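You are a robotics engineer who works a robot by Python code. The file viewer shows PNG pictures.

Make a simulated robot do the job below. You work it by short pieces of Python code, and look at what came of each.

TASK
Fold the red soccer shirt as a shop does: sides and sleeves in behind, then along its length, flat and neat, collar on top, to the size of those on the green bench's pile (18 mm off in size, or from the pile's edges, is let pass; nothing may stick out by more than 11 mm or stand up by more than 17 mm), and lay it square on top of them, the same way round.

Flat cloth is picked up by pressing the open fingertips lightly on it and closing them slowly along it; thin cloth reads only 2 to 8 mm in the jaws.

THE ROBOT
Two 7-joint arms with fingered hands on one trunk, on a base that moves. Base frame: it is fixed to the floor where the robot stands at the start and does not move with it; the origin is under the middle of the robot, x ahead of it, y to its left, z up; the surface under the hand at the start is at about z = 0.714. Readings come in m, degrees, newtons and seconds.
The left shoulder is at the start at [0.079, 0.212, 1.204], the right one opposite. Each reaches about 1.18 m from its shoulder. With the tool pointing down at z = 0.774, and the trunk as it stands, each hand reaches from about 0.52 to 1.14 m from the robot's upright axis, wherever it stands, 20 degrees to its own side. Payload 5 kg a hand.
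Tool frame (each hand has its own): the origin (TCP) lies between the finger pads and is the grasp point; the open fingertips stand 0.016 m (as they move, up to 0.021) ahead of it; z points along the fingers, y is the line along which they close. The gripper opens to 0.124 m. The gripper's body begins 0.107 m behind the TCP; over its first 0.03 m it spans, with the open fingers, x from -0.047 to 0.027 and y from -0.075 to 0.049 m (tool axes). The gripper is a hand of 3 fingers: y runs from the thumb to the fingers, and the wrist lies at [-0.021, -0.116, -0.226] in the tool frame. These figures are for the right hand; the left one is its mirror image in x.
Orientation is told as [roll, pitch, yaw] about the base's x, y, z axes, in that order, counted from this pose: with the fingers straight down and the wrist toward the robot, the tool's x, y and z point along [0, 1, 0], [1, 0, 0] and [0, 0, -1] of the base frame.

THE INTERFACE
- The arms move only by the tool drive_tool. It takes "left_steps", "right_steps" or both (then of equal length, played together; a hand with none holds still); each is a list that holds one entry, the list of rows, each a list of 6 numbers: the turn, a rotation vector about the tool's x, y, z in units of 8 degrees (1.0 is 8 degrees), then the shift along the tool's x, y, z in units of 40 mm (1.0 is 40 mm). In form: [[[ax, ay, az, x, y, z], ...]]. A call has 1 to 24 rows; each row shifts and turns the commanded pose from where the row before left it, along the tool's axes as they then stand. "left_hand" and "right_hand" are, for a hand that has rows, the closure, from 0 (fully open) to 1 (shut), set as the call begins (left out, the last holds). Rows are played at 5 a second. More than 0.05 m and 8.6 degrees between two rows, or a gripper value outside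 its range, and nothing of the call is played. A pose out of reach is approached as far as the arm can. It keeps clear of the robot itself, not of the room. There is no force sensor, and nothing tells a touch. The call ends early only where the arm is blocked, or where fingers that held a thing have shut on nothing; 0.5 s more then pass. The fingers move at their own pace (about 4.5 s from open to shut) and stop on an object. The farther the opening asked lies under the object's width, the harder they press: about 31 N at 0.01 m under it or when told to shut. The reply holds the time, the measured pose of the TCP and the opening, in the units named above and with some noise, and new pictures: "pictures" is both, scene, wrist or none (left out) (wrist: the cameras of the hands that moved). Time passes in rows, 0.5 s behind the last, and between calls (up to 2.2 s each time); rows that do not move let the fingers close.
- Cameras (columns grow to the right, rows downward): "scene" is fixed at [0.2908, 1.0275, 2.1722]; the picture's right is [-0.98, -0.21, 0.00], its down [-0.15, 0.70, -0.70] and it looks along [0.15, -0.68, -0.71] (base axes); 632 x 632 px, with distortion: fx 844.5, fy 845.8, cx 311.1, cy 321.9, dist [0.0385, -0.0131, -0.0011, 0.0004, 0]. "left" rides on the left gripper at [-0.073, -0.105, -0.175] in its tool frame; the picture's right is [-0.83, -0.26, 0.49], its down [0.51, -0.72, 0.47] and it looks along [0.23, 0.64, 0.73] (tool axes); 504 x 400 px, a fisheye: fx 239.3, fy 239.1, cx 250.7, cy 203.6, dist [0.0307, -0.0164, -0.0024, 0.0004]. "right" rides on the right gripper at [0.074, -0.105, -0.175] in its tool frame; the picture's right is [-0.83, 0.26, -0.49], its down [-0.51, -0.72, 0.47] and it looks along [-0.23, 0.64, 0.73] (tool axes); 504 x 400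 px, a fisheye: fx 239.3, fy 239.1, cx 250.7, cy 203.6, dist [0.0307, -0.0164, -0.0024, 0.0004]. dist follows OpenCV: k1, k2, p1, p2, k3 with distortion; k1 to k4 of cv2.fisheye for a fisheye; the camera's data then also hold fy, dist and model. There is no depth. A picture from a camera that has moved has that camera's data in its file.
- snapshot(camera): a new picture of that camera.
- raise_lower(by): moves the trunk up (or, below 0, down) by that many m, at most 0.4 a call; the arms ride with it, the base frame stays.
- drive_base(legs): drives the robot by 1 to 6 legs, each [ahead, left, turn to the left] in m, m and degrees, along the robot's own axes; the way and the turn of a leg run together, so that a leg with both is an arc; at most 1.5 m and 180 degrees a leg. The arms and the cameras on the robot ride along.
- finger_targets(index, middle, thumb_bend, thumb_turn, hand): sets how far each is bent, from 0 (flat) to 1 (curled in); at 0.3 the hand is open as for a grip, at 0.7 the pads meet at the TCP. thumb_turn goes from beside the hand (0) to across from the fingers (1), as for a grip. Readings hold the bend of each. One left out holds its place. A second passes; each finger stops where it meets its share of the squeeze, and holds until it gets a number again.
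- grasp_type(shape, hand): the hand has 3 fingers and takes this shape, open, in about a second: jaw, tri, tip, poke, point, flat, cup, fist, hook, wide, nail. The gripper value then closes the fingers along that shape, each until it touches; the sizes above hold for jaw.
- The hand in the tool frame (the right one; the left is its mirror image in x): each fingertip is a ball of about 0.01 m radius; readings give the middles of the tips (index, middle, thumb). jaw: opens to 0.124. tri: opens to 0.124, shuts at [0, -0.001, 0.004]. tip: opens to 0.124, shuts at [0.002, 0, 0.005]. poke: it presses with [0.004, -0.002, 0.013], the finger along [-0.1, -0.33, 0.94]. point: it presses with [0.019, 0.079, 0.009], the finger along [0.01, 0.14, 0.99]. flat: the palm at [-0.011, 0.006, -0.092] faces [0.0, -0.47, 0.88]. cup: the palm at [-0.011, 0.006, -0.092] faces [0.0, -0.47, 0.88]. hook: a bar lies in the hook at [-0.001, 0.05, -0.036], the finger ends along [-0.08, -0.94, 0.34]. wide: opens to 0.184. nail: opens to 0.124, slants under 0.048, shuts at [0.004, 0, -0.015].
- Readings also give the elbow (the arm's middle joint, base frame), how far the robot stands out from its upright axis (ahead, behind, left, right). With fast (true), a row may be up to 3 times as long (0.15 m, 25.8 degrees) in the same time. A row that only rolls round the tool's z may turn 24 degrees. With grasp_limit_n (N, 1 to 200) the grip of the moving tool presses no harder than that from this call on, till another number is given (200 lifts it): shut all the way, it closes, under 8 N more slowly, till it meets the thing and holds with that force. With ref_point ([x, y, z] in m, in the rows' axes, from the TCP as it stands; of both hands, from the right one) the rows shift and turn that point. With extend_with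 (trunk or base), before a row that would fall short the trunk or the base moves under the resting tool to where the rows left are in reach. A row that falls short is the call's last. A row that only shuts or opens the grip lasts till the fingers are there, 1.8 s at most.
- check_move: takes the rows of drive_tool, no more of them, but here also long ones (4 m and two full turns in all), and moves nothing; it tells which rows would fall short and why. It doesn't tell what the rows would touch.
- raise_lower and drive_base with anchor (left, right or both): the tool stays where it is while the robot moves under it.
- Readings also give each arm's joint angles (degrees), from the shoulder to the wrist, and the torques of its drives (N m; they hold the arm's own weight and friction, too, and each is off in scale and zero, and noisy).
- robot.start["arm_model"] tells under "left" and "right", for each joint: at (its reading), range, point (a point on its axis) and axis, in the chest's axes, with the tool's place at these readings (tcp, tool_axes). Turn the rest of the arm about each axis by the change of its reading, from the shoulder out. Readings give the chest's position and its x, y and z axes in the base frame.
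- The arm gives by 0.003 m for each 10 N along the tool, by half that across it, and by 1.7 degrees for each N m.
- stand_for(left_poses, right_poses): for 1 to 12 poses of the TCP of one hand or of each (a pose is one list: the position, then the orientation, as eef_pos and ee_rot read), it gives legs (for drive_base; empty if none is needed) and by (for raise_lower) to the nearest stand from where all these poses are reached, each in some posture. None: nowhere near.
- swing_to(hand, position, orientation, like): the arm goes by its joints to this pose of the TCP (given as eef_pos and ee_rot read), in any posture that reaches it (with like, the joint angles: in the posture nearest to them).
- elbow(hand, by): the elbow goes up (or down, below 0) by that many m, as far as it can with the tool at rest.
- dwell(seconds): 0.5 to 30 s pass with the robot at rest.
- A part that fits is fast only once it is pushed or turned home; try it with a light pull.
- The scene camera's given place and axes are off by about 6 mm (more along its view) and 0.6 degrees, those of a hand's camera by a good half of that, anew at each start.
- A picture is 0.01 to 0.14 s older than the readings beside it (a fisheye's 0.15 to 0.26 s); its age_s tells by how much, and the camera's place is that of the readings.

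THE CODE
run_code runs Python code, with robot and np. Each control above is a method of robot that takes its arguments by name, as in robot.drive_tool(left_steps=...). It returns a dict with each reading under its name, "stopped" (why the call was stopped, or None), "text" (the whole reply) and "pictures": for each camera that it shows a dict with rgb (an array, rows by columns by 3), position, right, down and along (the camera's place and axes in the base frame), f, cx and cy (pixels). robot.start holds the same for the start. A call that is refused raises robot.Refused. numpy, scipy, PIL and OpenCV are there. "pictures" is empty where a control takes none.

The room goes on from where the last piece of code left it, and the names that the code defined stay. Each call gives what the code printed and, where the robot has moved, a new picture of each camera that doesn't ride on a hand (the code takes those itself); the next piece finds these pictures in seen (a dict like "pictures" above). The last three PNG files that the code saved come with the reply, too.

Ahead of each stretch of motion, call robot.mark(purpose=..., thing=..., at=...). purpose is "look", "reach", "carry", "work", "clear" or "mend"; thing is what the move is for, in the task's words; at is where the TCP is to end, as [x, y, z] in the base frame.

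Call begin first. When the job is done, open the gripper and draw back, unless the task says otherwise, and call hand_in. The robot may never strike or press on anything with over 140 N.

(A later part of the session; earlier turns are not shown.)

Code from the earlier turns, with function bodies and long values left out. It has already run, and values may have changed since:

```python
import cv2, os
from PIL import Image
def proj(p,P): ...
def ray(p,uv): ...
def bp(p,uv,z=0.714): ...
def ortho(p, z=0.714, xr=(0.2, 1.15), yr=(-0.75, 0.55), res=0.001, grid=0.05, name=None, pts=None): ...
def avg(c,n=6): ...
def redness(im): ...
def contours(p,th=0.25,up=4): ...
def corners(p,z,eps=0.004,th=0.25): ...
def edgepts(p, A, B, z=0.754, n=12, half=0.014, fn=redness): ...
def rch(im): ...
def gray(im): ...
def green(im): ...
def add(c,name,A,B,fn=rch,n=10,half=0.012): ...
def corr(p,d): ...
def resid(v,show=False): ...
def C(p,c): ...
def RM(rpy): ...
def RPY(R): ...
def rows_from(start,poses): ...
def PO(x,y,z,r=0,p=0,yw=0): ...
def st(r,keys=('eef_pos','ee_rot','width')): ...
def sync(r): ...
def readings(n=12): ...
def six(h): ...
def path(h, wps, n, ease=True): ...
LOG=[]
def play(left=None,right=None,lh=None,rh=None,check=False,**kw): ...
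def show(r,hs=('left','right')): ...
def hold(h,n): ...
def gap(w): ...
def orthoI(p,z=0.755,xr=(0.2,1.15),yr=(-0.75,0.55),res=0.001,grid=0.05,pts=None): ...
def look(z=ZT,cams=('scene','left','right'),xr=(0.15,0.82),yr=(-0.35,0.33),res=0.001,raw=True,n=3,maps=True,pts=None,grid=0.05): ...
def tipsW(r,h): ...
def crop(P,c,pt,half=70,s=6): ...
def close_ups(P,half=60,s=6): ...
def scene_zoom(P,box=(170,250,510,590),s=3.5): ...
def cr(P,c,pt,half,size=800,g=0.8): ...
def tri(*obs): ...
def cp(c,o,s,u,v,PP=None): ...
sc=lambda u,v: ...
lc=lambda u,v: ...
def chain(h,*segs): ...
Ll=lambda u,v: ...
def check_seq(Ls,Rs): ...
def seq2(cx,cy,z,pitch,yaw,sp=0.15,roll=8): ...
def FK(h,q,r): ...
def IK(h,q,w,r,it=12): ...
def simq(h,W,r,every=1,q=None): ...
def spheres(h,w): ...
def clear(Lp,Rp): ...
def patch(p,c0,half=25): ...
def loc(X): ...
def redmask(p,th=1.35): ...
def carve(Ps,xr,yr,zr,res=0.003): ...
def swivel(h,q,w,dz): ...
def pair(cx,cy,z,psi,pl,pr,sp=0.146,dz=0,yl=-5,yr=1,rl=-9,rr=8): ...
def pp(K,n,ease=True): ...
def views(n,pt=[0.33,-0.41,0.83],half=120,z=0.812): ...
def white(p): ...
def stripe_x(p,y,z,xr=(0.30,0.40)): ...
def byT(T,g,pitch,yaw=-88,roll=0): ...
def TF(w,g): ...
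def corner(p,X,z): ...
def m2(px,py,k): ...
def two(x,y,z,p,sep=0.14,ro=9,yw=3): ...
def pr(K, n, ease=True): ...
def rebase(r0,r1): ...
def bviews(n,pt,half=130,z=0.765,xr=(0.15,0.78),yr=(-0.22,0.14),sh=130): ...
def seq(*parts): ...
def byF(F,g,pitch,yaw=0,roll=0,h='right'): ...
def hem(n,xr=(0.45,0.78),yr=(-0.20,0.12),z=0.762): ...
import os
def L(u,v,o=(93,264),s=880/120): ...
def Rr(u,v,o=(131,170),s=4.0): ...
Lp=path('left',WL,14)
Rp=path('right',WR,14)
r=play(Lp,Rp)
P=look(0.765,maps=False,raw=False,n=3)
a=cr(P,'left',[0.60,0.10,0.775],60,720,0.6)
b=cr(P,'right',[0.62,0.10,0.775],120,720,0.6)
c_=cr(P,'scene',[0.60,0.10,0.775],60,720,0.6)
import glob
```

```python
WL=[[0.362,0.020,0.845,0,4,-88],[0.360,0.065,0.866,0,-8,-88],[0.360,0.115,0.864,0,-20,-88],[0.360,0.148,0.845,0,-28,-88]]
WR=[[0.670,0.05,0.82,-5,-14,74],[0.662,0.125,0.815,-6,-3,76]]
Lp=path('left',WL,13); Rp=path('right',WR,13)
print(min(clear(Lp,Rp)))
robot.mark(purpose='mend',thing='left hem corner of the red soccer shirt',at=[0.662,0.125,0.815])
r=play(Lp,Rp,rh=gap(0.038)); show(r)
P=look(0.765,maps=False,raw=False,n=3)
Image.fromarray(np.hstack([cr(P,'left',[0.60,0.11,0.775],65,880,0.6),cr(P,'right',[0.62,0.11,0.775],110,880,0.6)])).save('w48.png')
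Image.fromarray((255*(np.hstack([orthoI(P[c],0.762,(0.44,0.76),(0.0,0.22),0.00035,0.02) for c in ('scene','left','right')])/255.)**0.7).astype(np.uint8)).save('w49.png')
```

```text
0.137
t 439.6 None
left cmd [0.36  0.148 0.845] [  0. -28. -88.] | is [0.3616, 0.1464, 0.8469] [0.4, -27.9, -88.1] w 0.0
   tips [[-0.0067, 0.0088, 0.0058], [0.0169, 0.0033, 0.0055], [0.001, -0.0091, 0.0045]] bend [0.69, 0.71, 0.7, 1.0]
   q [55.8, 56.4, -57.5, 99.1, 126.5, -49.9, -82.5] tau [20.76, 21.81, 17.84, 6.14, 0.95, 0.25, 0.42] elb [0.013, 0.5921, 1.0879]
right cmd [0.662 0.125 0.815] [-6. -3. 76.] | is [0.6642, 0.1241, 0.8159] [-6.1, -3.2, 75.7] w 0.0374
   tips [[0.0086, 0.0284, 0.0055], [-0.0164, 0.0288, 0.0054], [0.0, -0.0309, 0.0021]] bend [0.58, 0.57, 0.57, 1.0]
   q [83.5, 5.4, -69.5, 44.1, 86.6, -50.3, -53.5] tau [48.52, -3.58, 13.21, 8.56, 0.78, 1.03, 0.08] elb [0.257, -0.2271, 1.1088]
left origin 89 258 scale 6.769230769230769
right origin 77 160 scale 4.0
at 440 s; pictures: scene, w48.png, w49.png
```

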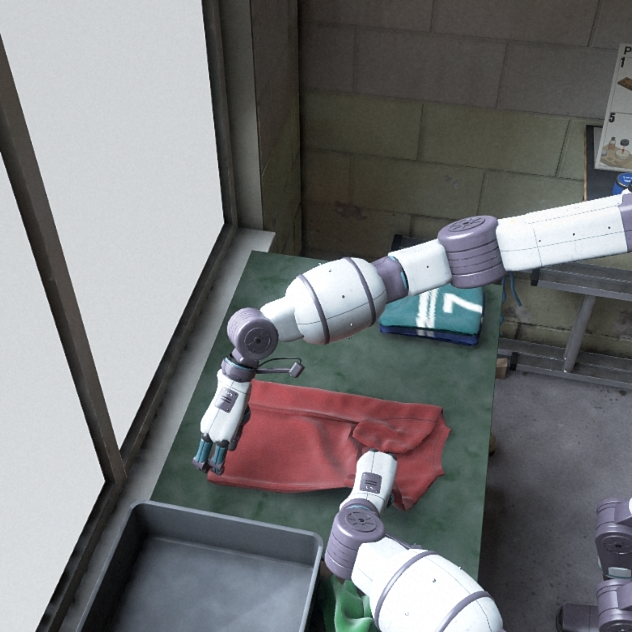

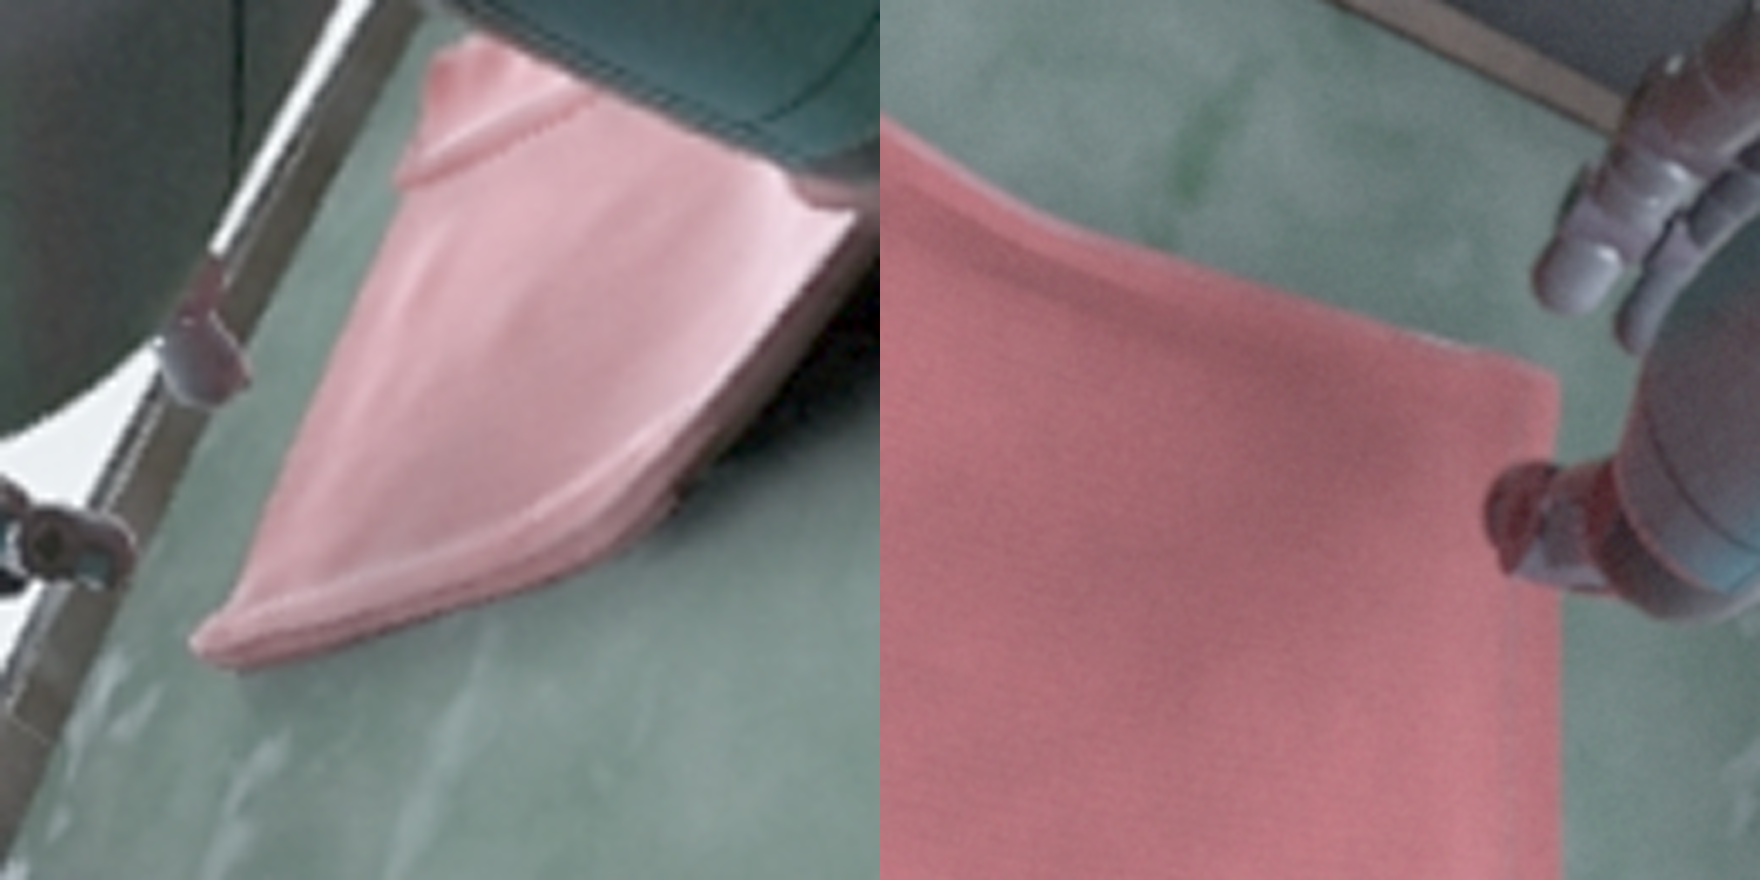

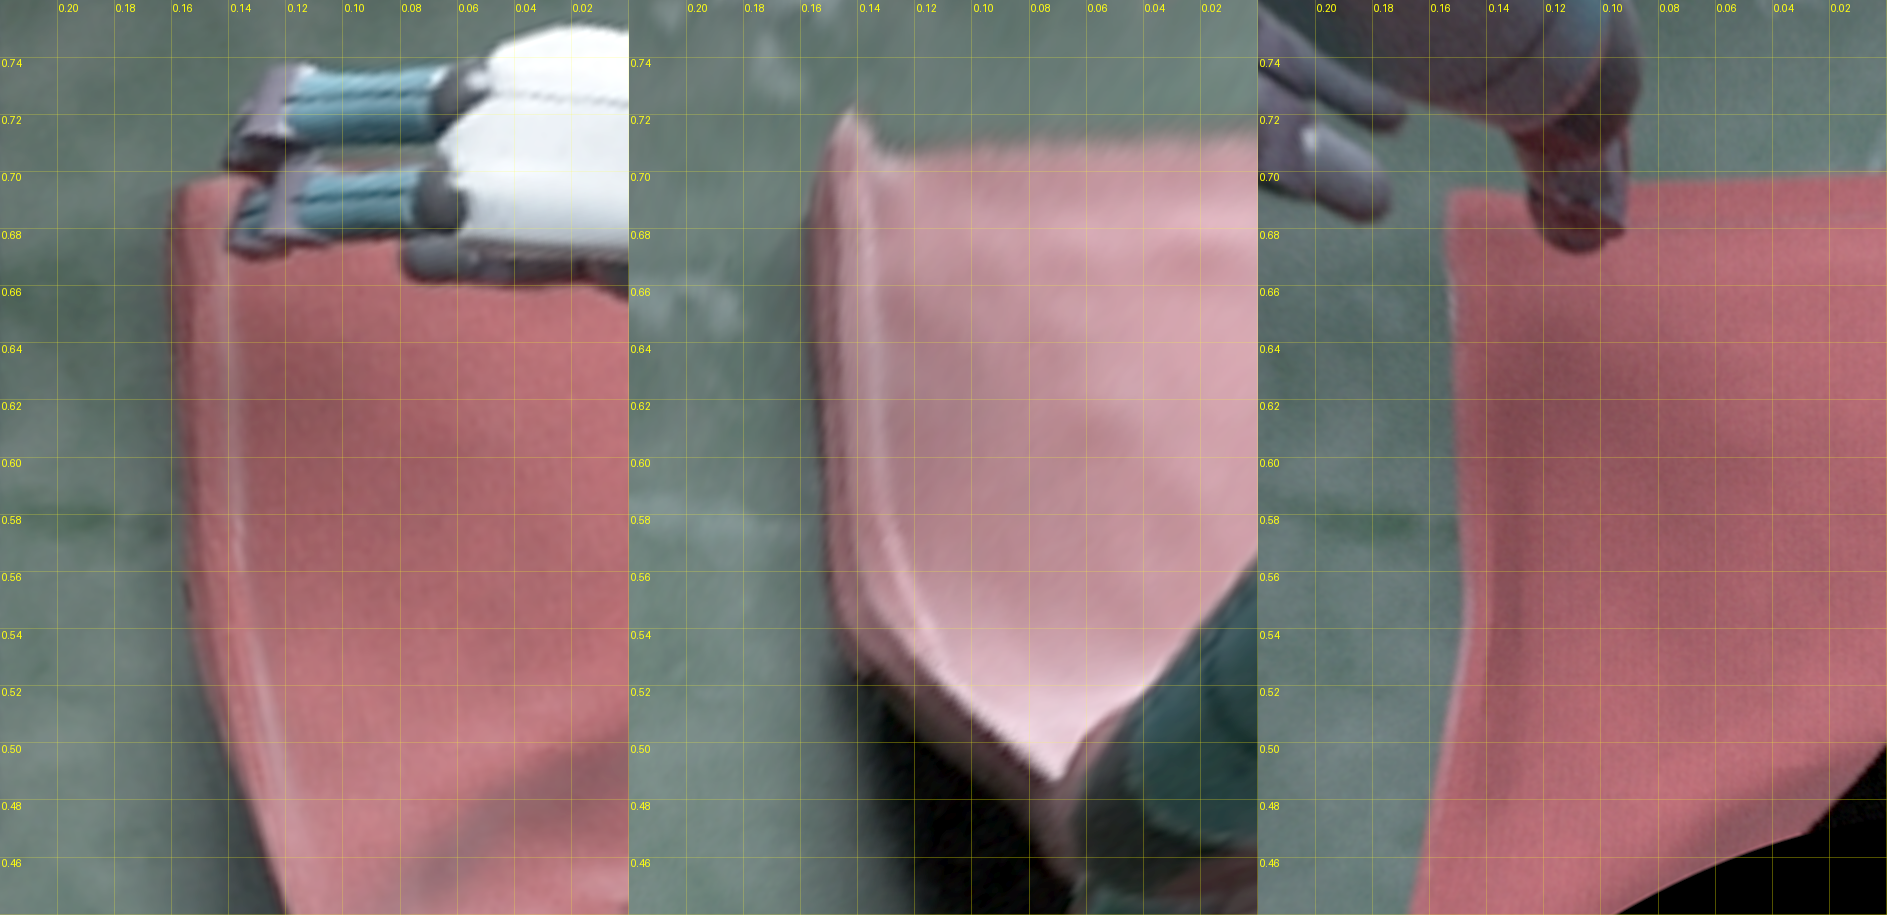

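```python
g=0.038
W=[byT([0.652,0.102,0.782],g,0,76,-5),byT([0.651,0.102,0.7676],g,0,76,-5)]
for w in W: print(w.round(4),TF(w,g))
robot.mark(purpose='reach',thing='left hem corner of the red soccer shirt',at=list(W[-1][:3].round(3)))
r=play(right=chain('right',(W,5))); show(r,('right',)); print(tipsW(r,'right').round(4))
a=C(robot.snapshot(camera='right')['pictures']['right'],'right') if False else None
w=six('right'); d=RM(w[3:])[:,1]; d[2]=0; w2=w.copy(); w2[:3]-=0.013*d
r=play(right=np.vstack([path('right',[w2],6,False),np.tile(w2,(5,1))]),rh=1.0); show(r,('right',)); print(tipsW(r,'right').round(4))
P=look(0.765,maps=False,raw=False,n=2)
Image.fromarray(np.hstack([cr(P,'left',[0.64,0.12,0.775],50,880,0.6),cr(P,'right',[0.66,0.12,0.775],80,880,0.6)])).save('w50.png')
Image.fromarray(cr(P,'scene',[0.64,0.08,0.78],60,800,0.65)).save('w51.png')
```

```text
[ 0.6588  0.1307  0.786  -5.      0.     76.    ] (array([0.652, 0.102, 0.782]), array([0.6633, 0.1593, 0.7807]))
[ 0.6578  0.1307  0.7716 -5.      0.     76.    ] (array([0.651 , 0.102 , 0.7676]), array([0.6623, 0.1593, 0.7663]))
t 441.2 None
right cmd [0.6578 0.1307 0.7716] [-5.  0. 76.] | is [0.66, 0.1309, 0.7731] [-5.1, -0.3, 75.7] w 0.0374
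   tips [[0.0086, 0.0284, 0.0055], [-0.0164, 0.0288, 0.0054], [0.0, -0.0309, 0.0021]] bend [0.58, 0.57, 0.57, 1.0]
   q [82.9, 0.9, -70.9, 35.3, 87.9, -50.1, -57.6] tau [48.06, -2.86, 10.84, 7.8, 0.66, 0.87, 0.16] elb [0.2552, -0.1879, 1.1061]
[[0.6592 0.1604 0.767 ]
 [0.6834 0.1547 0.7693]
 [0.6526 0.1009 0.7708]]
t 443.5 None
right cmd [0.6547 0.1181 0.7716] [-5.  0. 76.] | is [0.6567, 0.1172, 0.7732] [-5.1, -0.3, 75.7] w 0.0
   tips [[0.0087, 0.0059, 0.0058], [-0.0102, 0.0029, 0.0057], [0.0006, -0.0118, 0.005]] bend [0.69, 0.71, 0.7, 1.0]
   q [82.4, 3.1, -70.9, 38.5, 87.3, -50.3, -56.4] tau [46.91, -3.55, 10.38, 8.01, 0.71, 0.73, 0.12] elb [0.2529, -0.207, 1.1021]
[[0.6503 0.125  0.7667]
 [0.6678 0.1174 0.7684]
 [0.6536 0.1058 0.7681]]
left origin 88 282 scale 8.8
right origin 177 173 scale 5.5
scene origin 184 388 scale 6.666666666666667
at 444 s; pictures: scene, w50.png, w51.png
```

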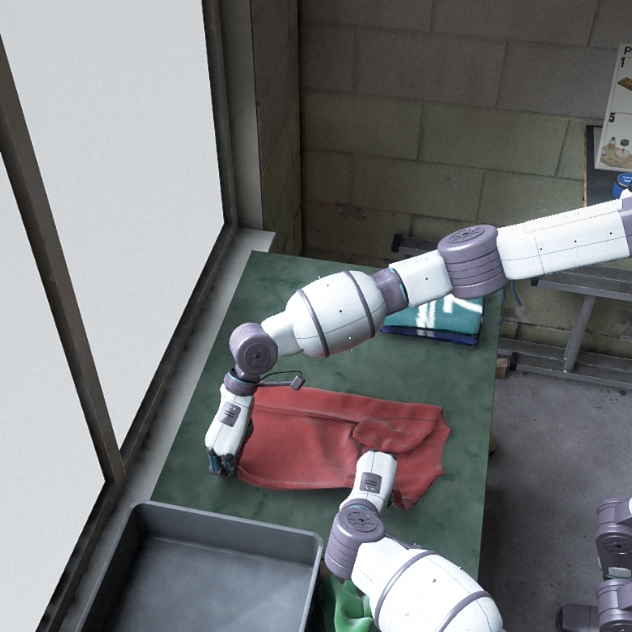

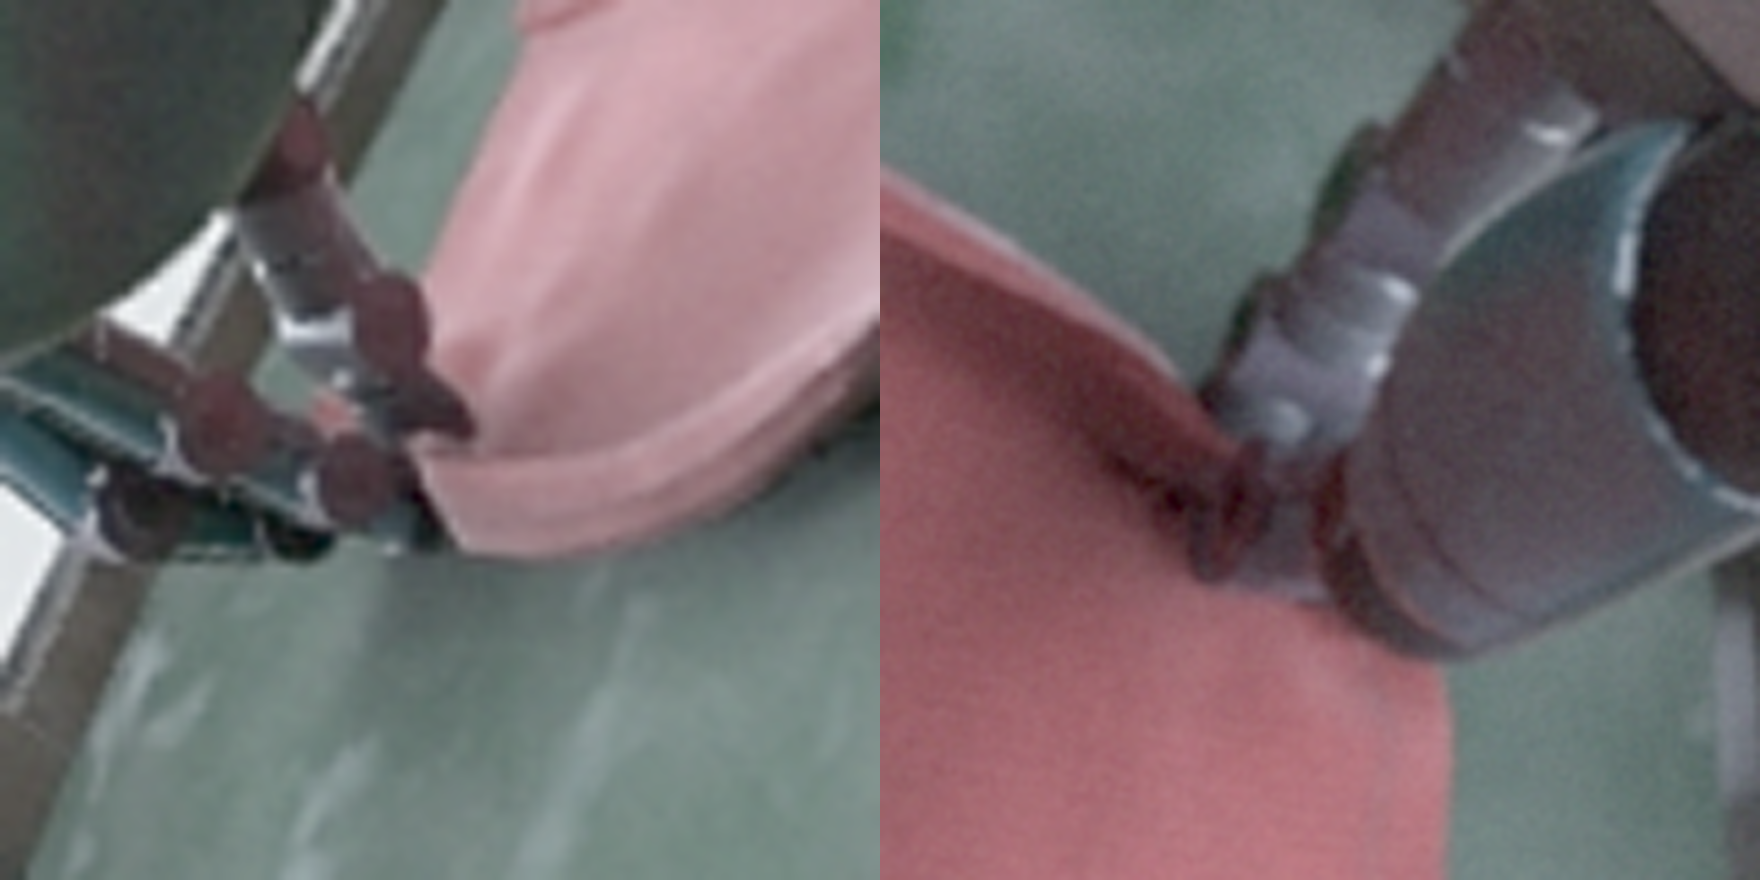

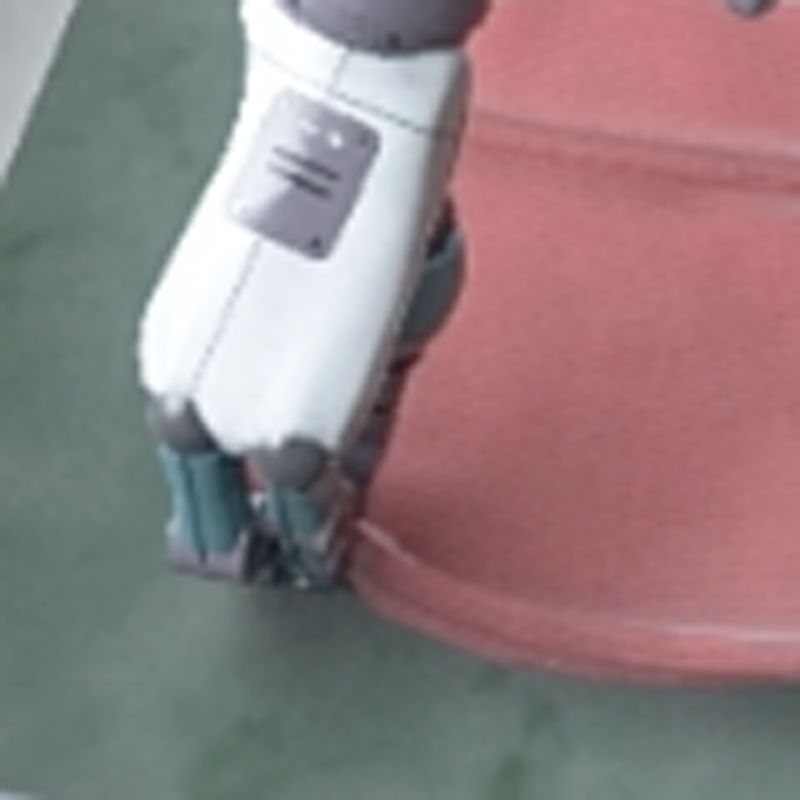

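```python
WL=[[0.360,0.115,0.866,0,-20,-88],[0.359,0.060,0.868,0,-8,-88],[0.358,0.008,0.842,0,4,-88],[0.358,-0.028,0.805,0,14,-88]]
WR=[[0.656,0.108,0.790,-5,-6,76],[0.659,0.085,0.804,-5,-14,76],[0.661,0.058,0.802,-5,-22,76],[0.662,0.040,0.792,-5,-28,76]]
Lp=path('left',WL,16); Rp=path('right',WR,16)
print(min(clear(Lp,Rp))); play(Lp,Rp,check=True)
print([j['range'] for j in robot.start['arm_model']['right']['joints']] if 'joints' in robot.start['arm_model']['right'] else robot.start['arm_model']['right'].keys())
simq('right',Rp,r,5)
check_seq(WL+[[0.358,-0.055,0.785,0,20,-88]],WR+[[0.662,0.02,0.785,-5,-35,76]])
```

```text
0.117
left_steps max step 0.017 3.4
right_steps max step 0.008 2.2
['every row is in reach']
dict_keys(['at', 'range', 'point', 'axis', 'slides', 'tcp', 'tool_axes'])
right [ 0.655  0.117  0.775 -5.    -1.009 76.   ] q [ 82.   4. -71.  40.  88. -50. -57.] e 0.0 elb [ 0.25 -0.21  1.1 ] wr [0.63 0.   1.  ]
right [ 0.657  0.099  0.798 -5.    -9.571 76.   ] q [ 79.   9. -65.  47.  92. -48. -61.] e 0.0 elb [ 0.24 -0.26  1.08] wr [ 0.62 -0.05  1.  ]
right [  0.661   0.063   0.803  -5.    -20.514  76.   ] q [ 74.  13. -57.  48. 102. -48. -74.] e 0.0 elb [ 0.22 -0.29  1.05] wr [ 0.62 -0.12  0.97]
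right [  0.662   0.04    0.792  -5.    -28.     76.   ] q [ 71.  13. -50.  45. 109. -50. -86.] e 0.0 elb [ 0.2  -0.3   1.03] wr [ 0.61 -0.16  0.94]
['every row is in reach']
at 444 s; pictures: scene
```

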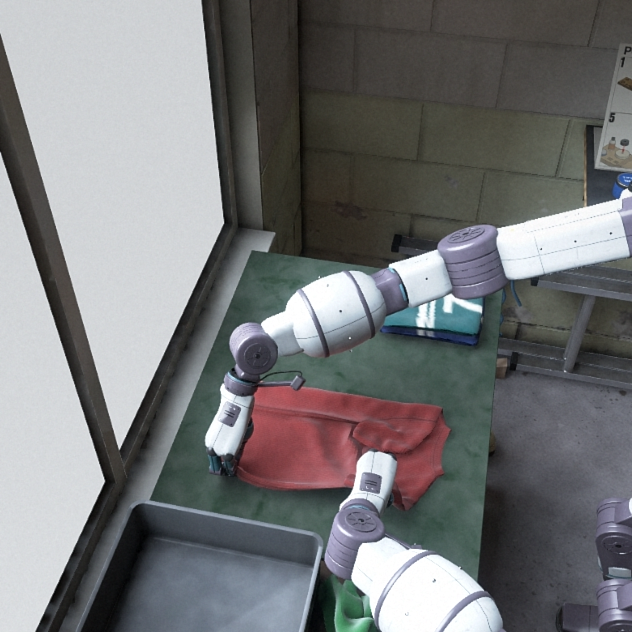

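```python
robot.mark(purpose='work',thing='left side and sleeve of the red soccer shirt',at=[0.662,0.04,0.792])
r=play(Lp,Rp); show(r)
def sv(n,z=0.765):
    global P
    P=look(z,maps=False,raw=False,n=3)
    Image.fromarray(np.hstack([cv2.resize((255*(P[c]['rgb']/255.)**0.65).astype(np.uint8),None,fx=1.9,fy=1.9,interpolation=cv2.INTER_CUBIC) for c in('left','right')])).save(f'x{n}a.png')
    Image.fromarray(cr(P,'scene',[0.47,0.0,0.78],140,1050,0.65)).save(f'x{n}b.png')
    Image.fromarray((255*(np.hstack([orthoI(P[c],z,(0.2,0.76),(-0.17,0.15),0.00055,0.02) for c in ('scene','left','right')])/255.)**0.7).astype(np.uint8)).save(f'x{n}c.png')
sv(1)
```

```text
t 447.3 None
left cmd [ 0.358 -0.028  0.805] [  0.  14. -88.] | is [0.3601, -0.0294, 0.8068] [0.2, 14.1, -88.0] w 0.0
   tips [[-0.0067, 0.0088, 0.0058], [0.0169, 0.0033, 0.0055], [0.0006, -0.0104, 0.0036]] bend [0.69, 0.71, 0.7, 1.0]
   q [80.0, 31.7, -83.8, 101.6, 71.0, -63.8, -20.2] tau [28.33, 3.5, 18.47, 5.54, -0.01, 0.92, 0.28] elb [0.197, 0.4302, 1.1041]
right cmd [0.662 0.04  0.792] [ -5. -28.  76.] | is [0.6638, 0.0386, 0.793] [-5.0, -28.1, 75.6] w 0.0
   tips [[0.0087, 0.0059, 0.0058], [-0.0115, 0.0029, 0.0048], [0.0007, -0.0127, 0.0051]] bend [0.69, 0.71, 0.7, 1.0]
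   q [70.6, 13.3, -49.5, 45.3, 108.8, -50.1, -85.2] tau [44.98, 0.54, 10.53, 11.53, 1.18, 0.31, 0.16] elb [0.2019, -0.2981, 1.032]
scene origin 195 291 scale 3.75
at 448 s; pictures: scene, x1a.png, x1b.png, x1c.png
```

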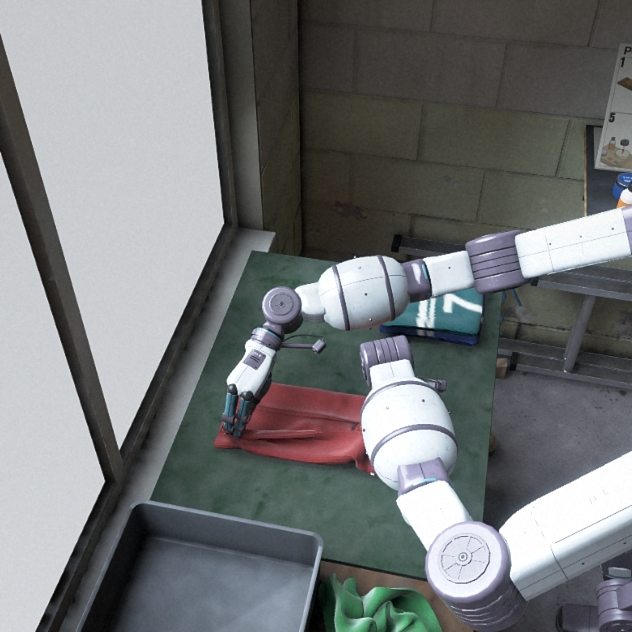

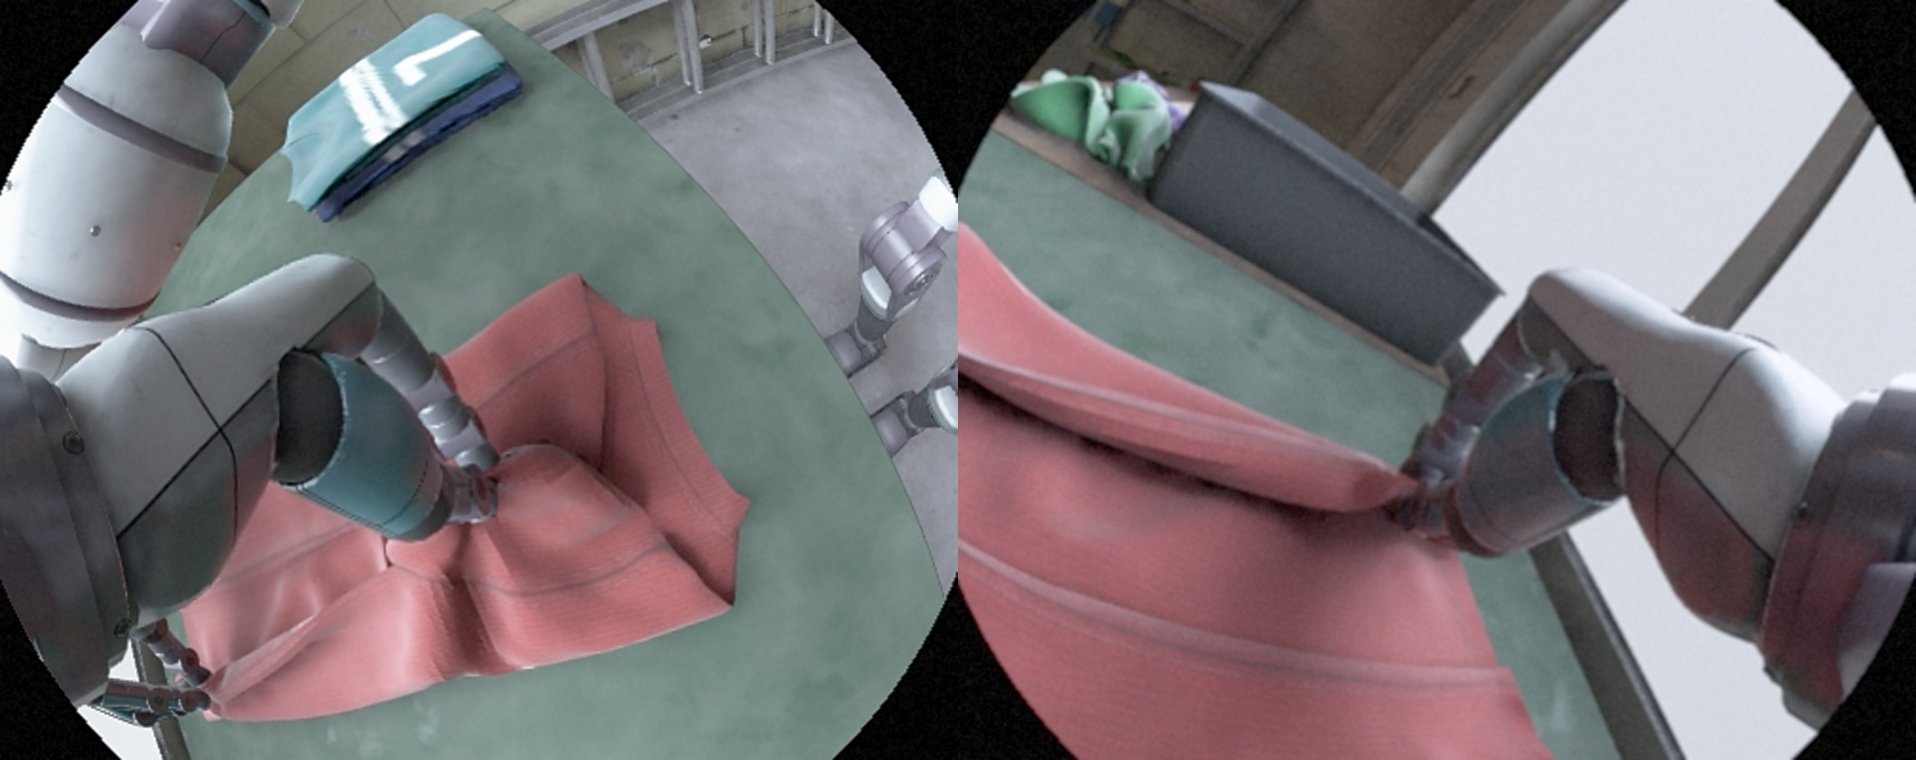

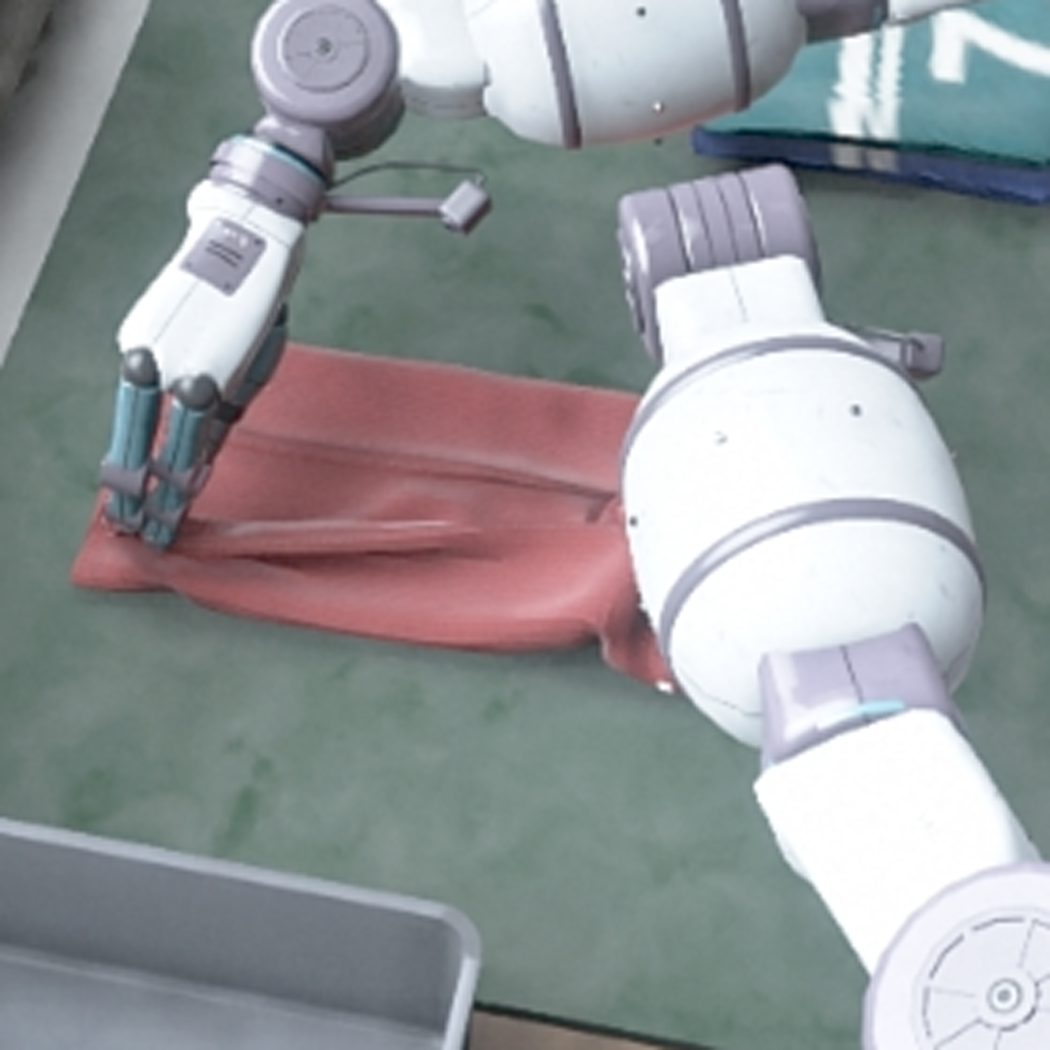

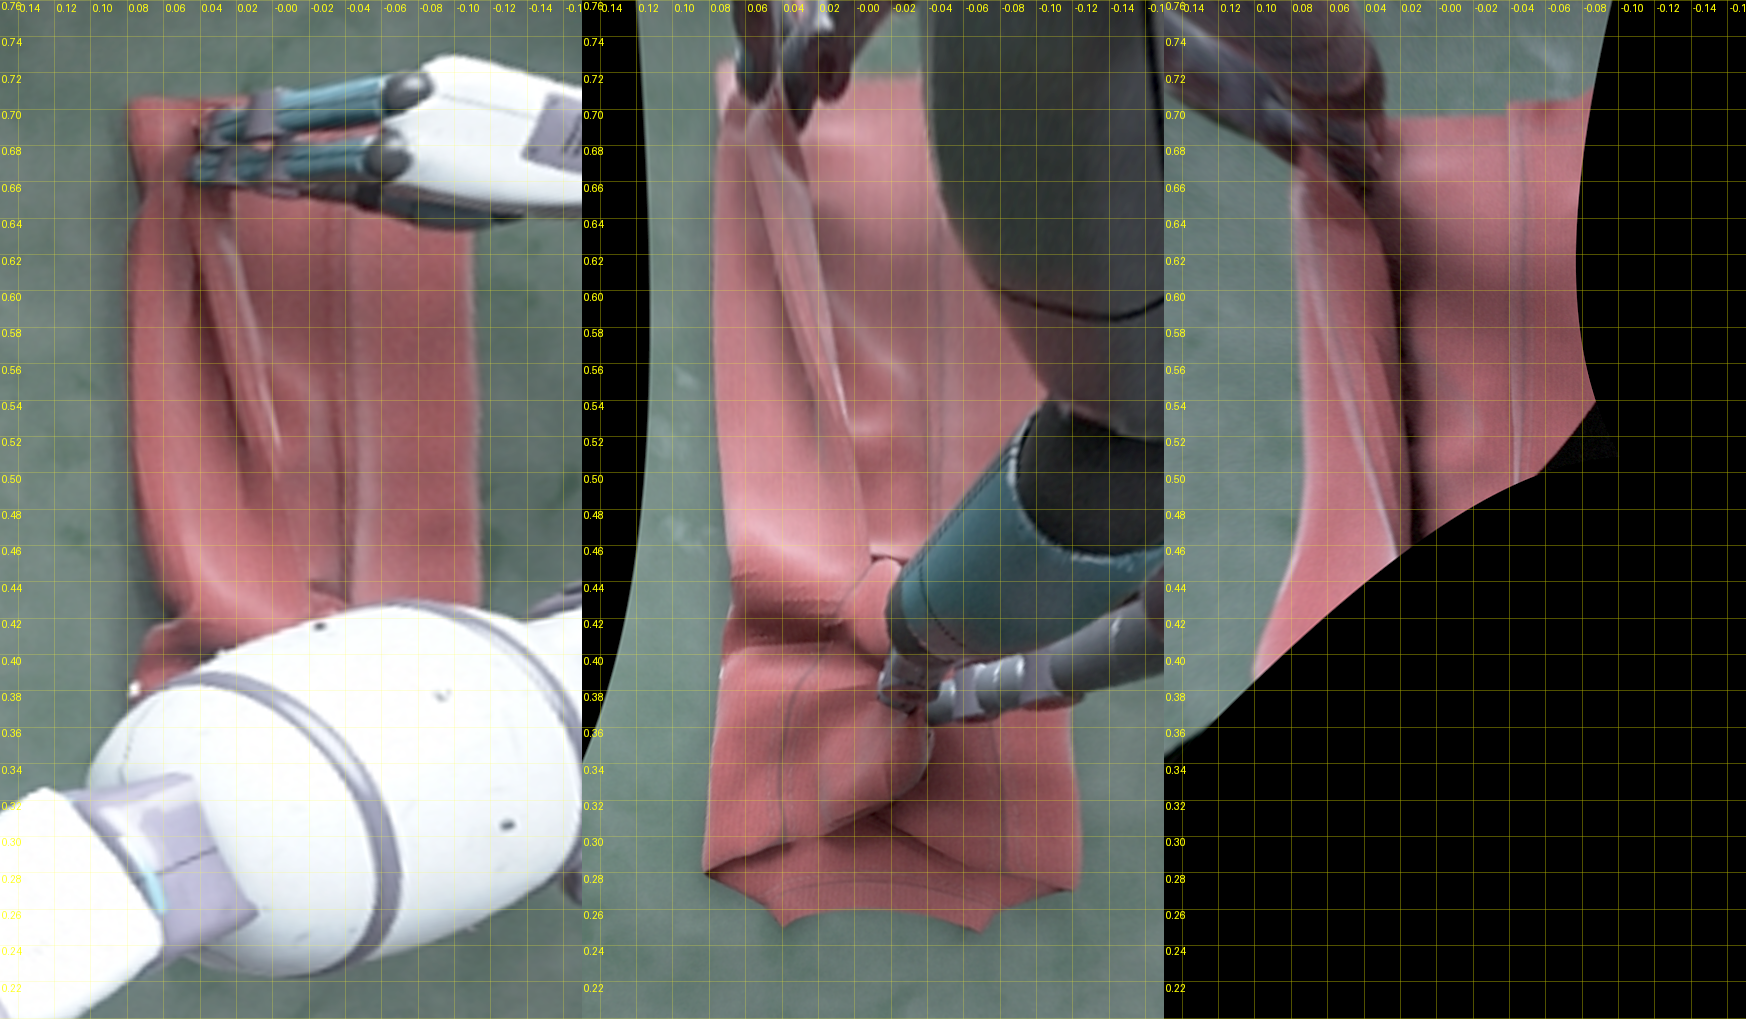

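```python
Lp=path('left',[[0.364,-0.046,0.800,0,10,-88],[0.368,-0.056,0.790,0,4,-88]],6)
Rp=path('right',[[0.664,0.038,0.787,-5,-26,76]],6)
print(min(clear(Lp,Rp)))
r=play(Lp,Rp); show(r); print(tipsW(r,'left').round(4),tipsW(r,'right').round(4)); sv(2)
```

```text
0.11
t 451.5 None
left cmd [ 0.368 -0.056  0.79 ] [  0.   4. -88.] | is [0.3702, -0.0563, 0.7922] [0.4, 4.1, -88.0] w 0.0
   tips [[-0.0067, 0.0088, 0.0058], [0.0169, 0.0033, 0.0055], [0.0006, -0.0104, 0.0036]] bend [0.69, 0.71, 0.7, 1.0]
   q [75.8, 32.0, -80.7, 99.0, 74.2, -55.0, -26.8] tau [28.18, 4.43, 20.1, 6.41, 0.4, 1.28, 0.32] elb [0.181, 0.433, 1.079]
right cmd [0.664 0.038 0.787] [ -5. -26.  76.] | is [0.6661, 0.0376, 0.7884] [-5.0, -25.8, 75.6] w 0.0
   tips [[0.0087, 0.0059, 0.0058], [-0.0115, 0.0029, 0.0048], [0.0007, -0.0127, 0.0051]] bend [0.7, 0.71, 0.7, 1.0]
   q [71.5, 13.0, -50.8, 44.5, 107.2, -50.0, -83.8] tau [45.34, 1.54, 10.02, 11.38, 1.15, 0.44, 0.19] elb [0.2061, -0.2948, 1.0369]
[[ 0.3638 -0.0649  0.7857]
 [ 0.3872 -0.0586  0.7866]
 [ 0.3705 -0.0457  0.7894]] [[0.6602 0.0475 0.7851]
 [0.6787 0.0388 0.7863]
 [0.6636 0.0288 0.7782]]
scene origin 195 291 scale 3.75
at 452 s; pictures: scene, x2a.png, x2b.png, x2c.png
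```

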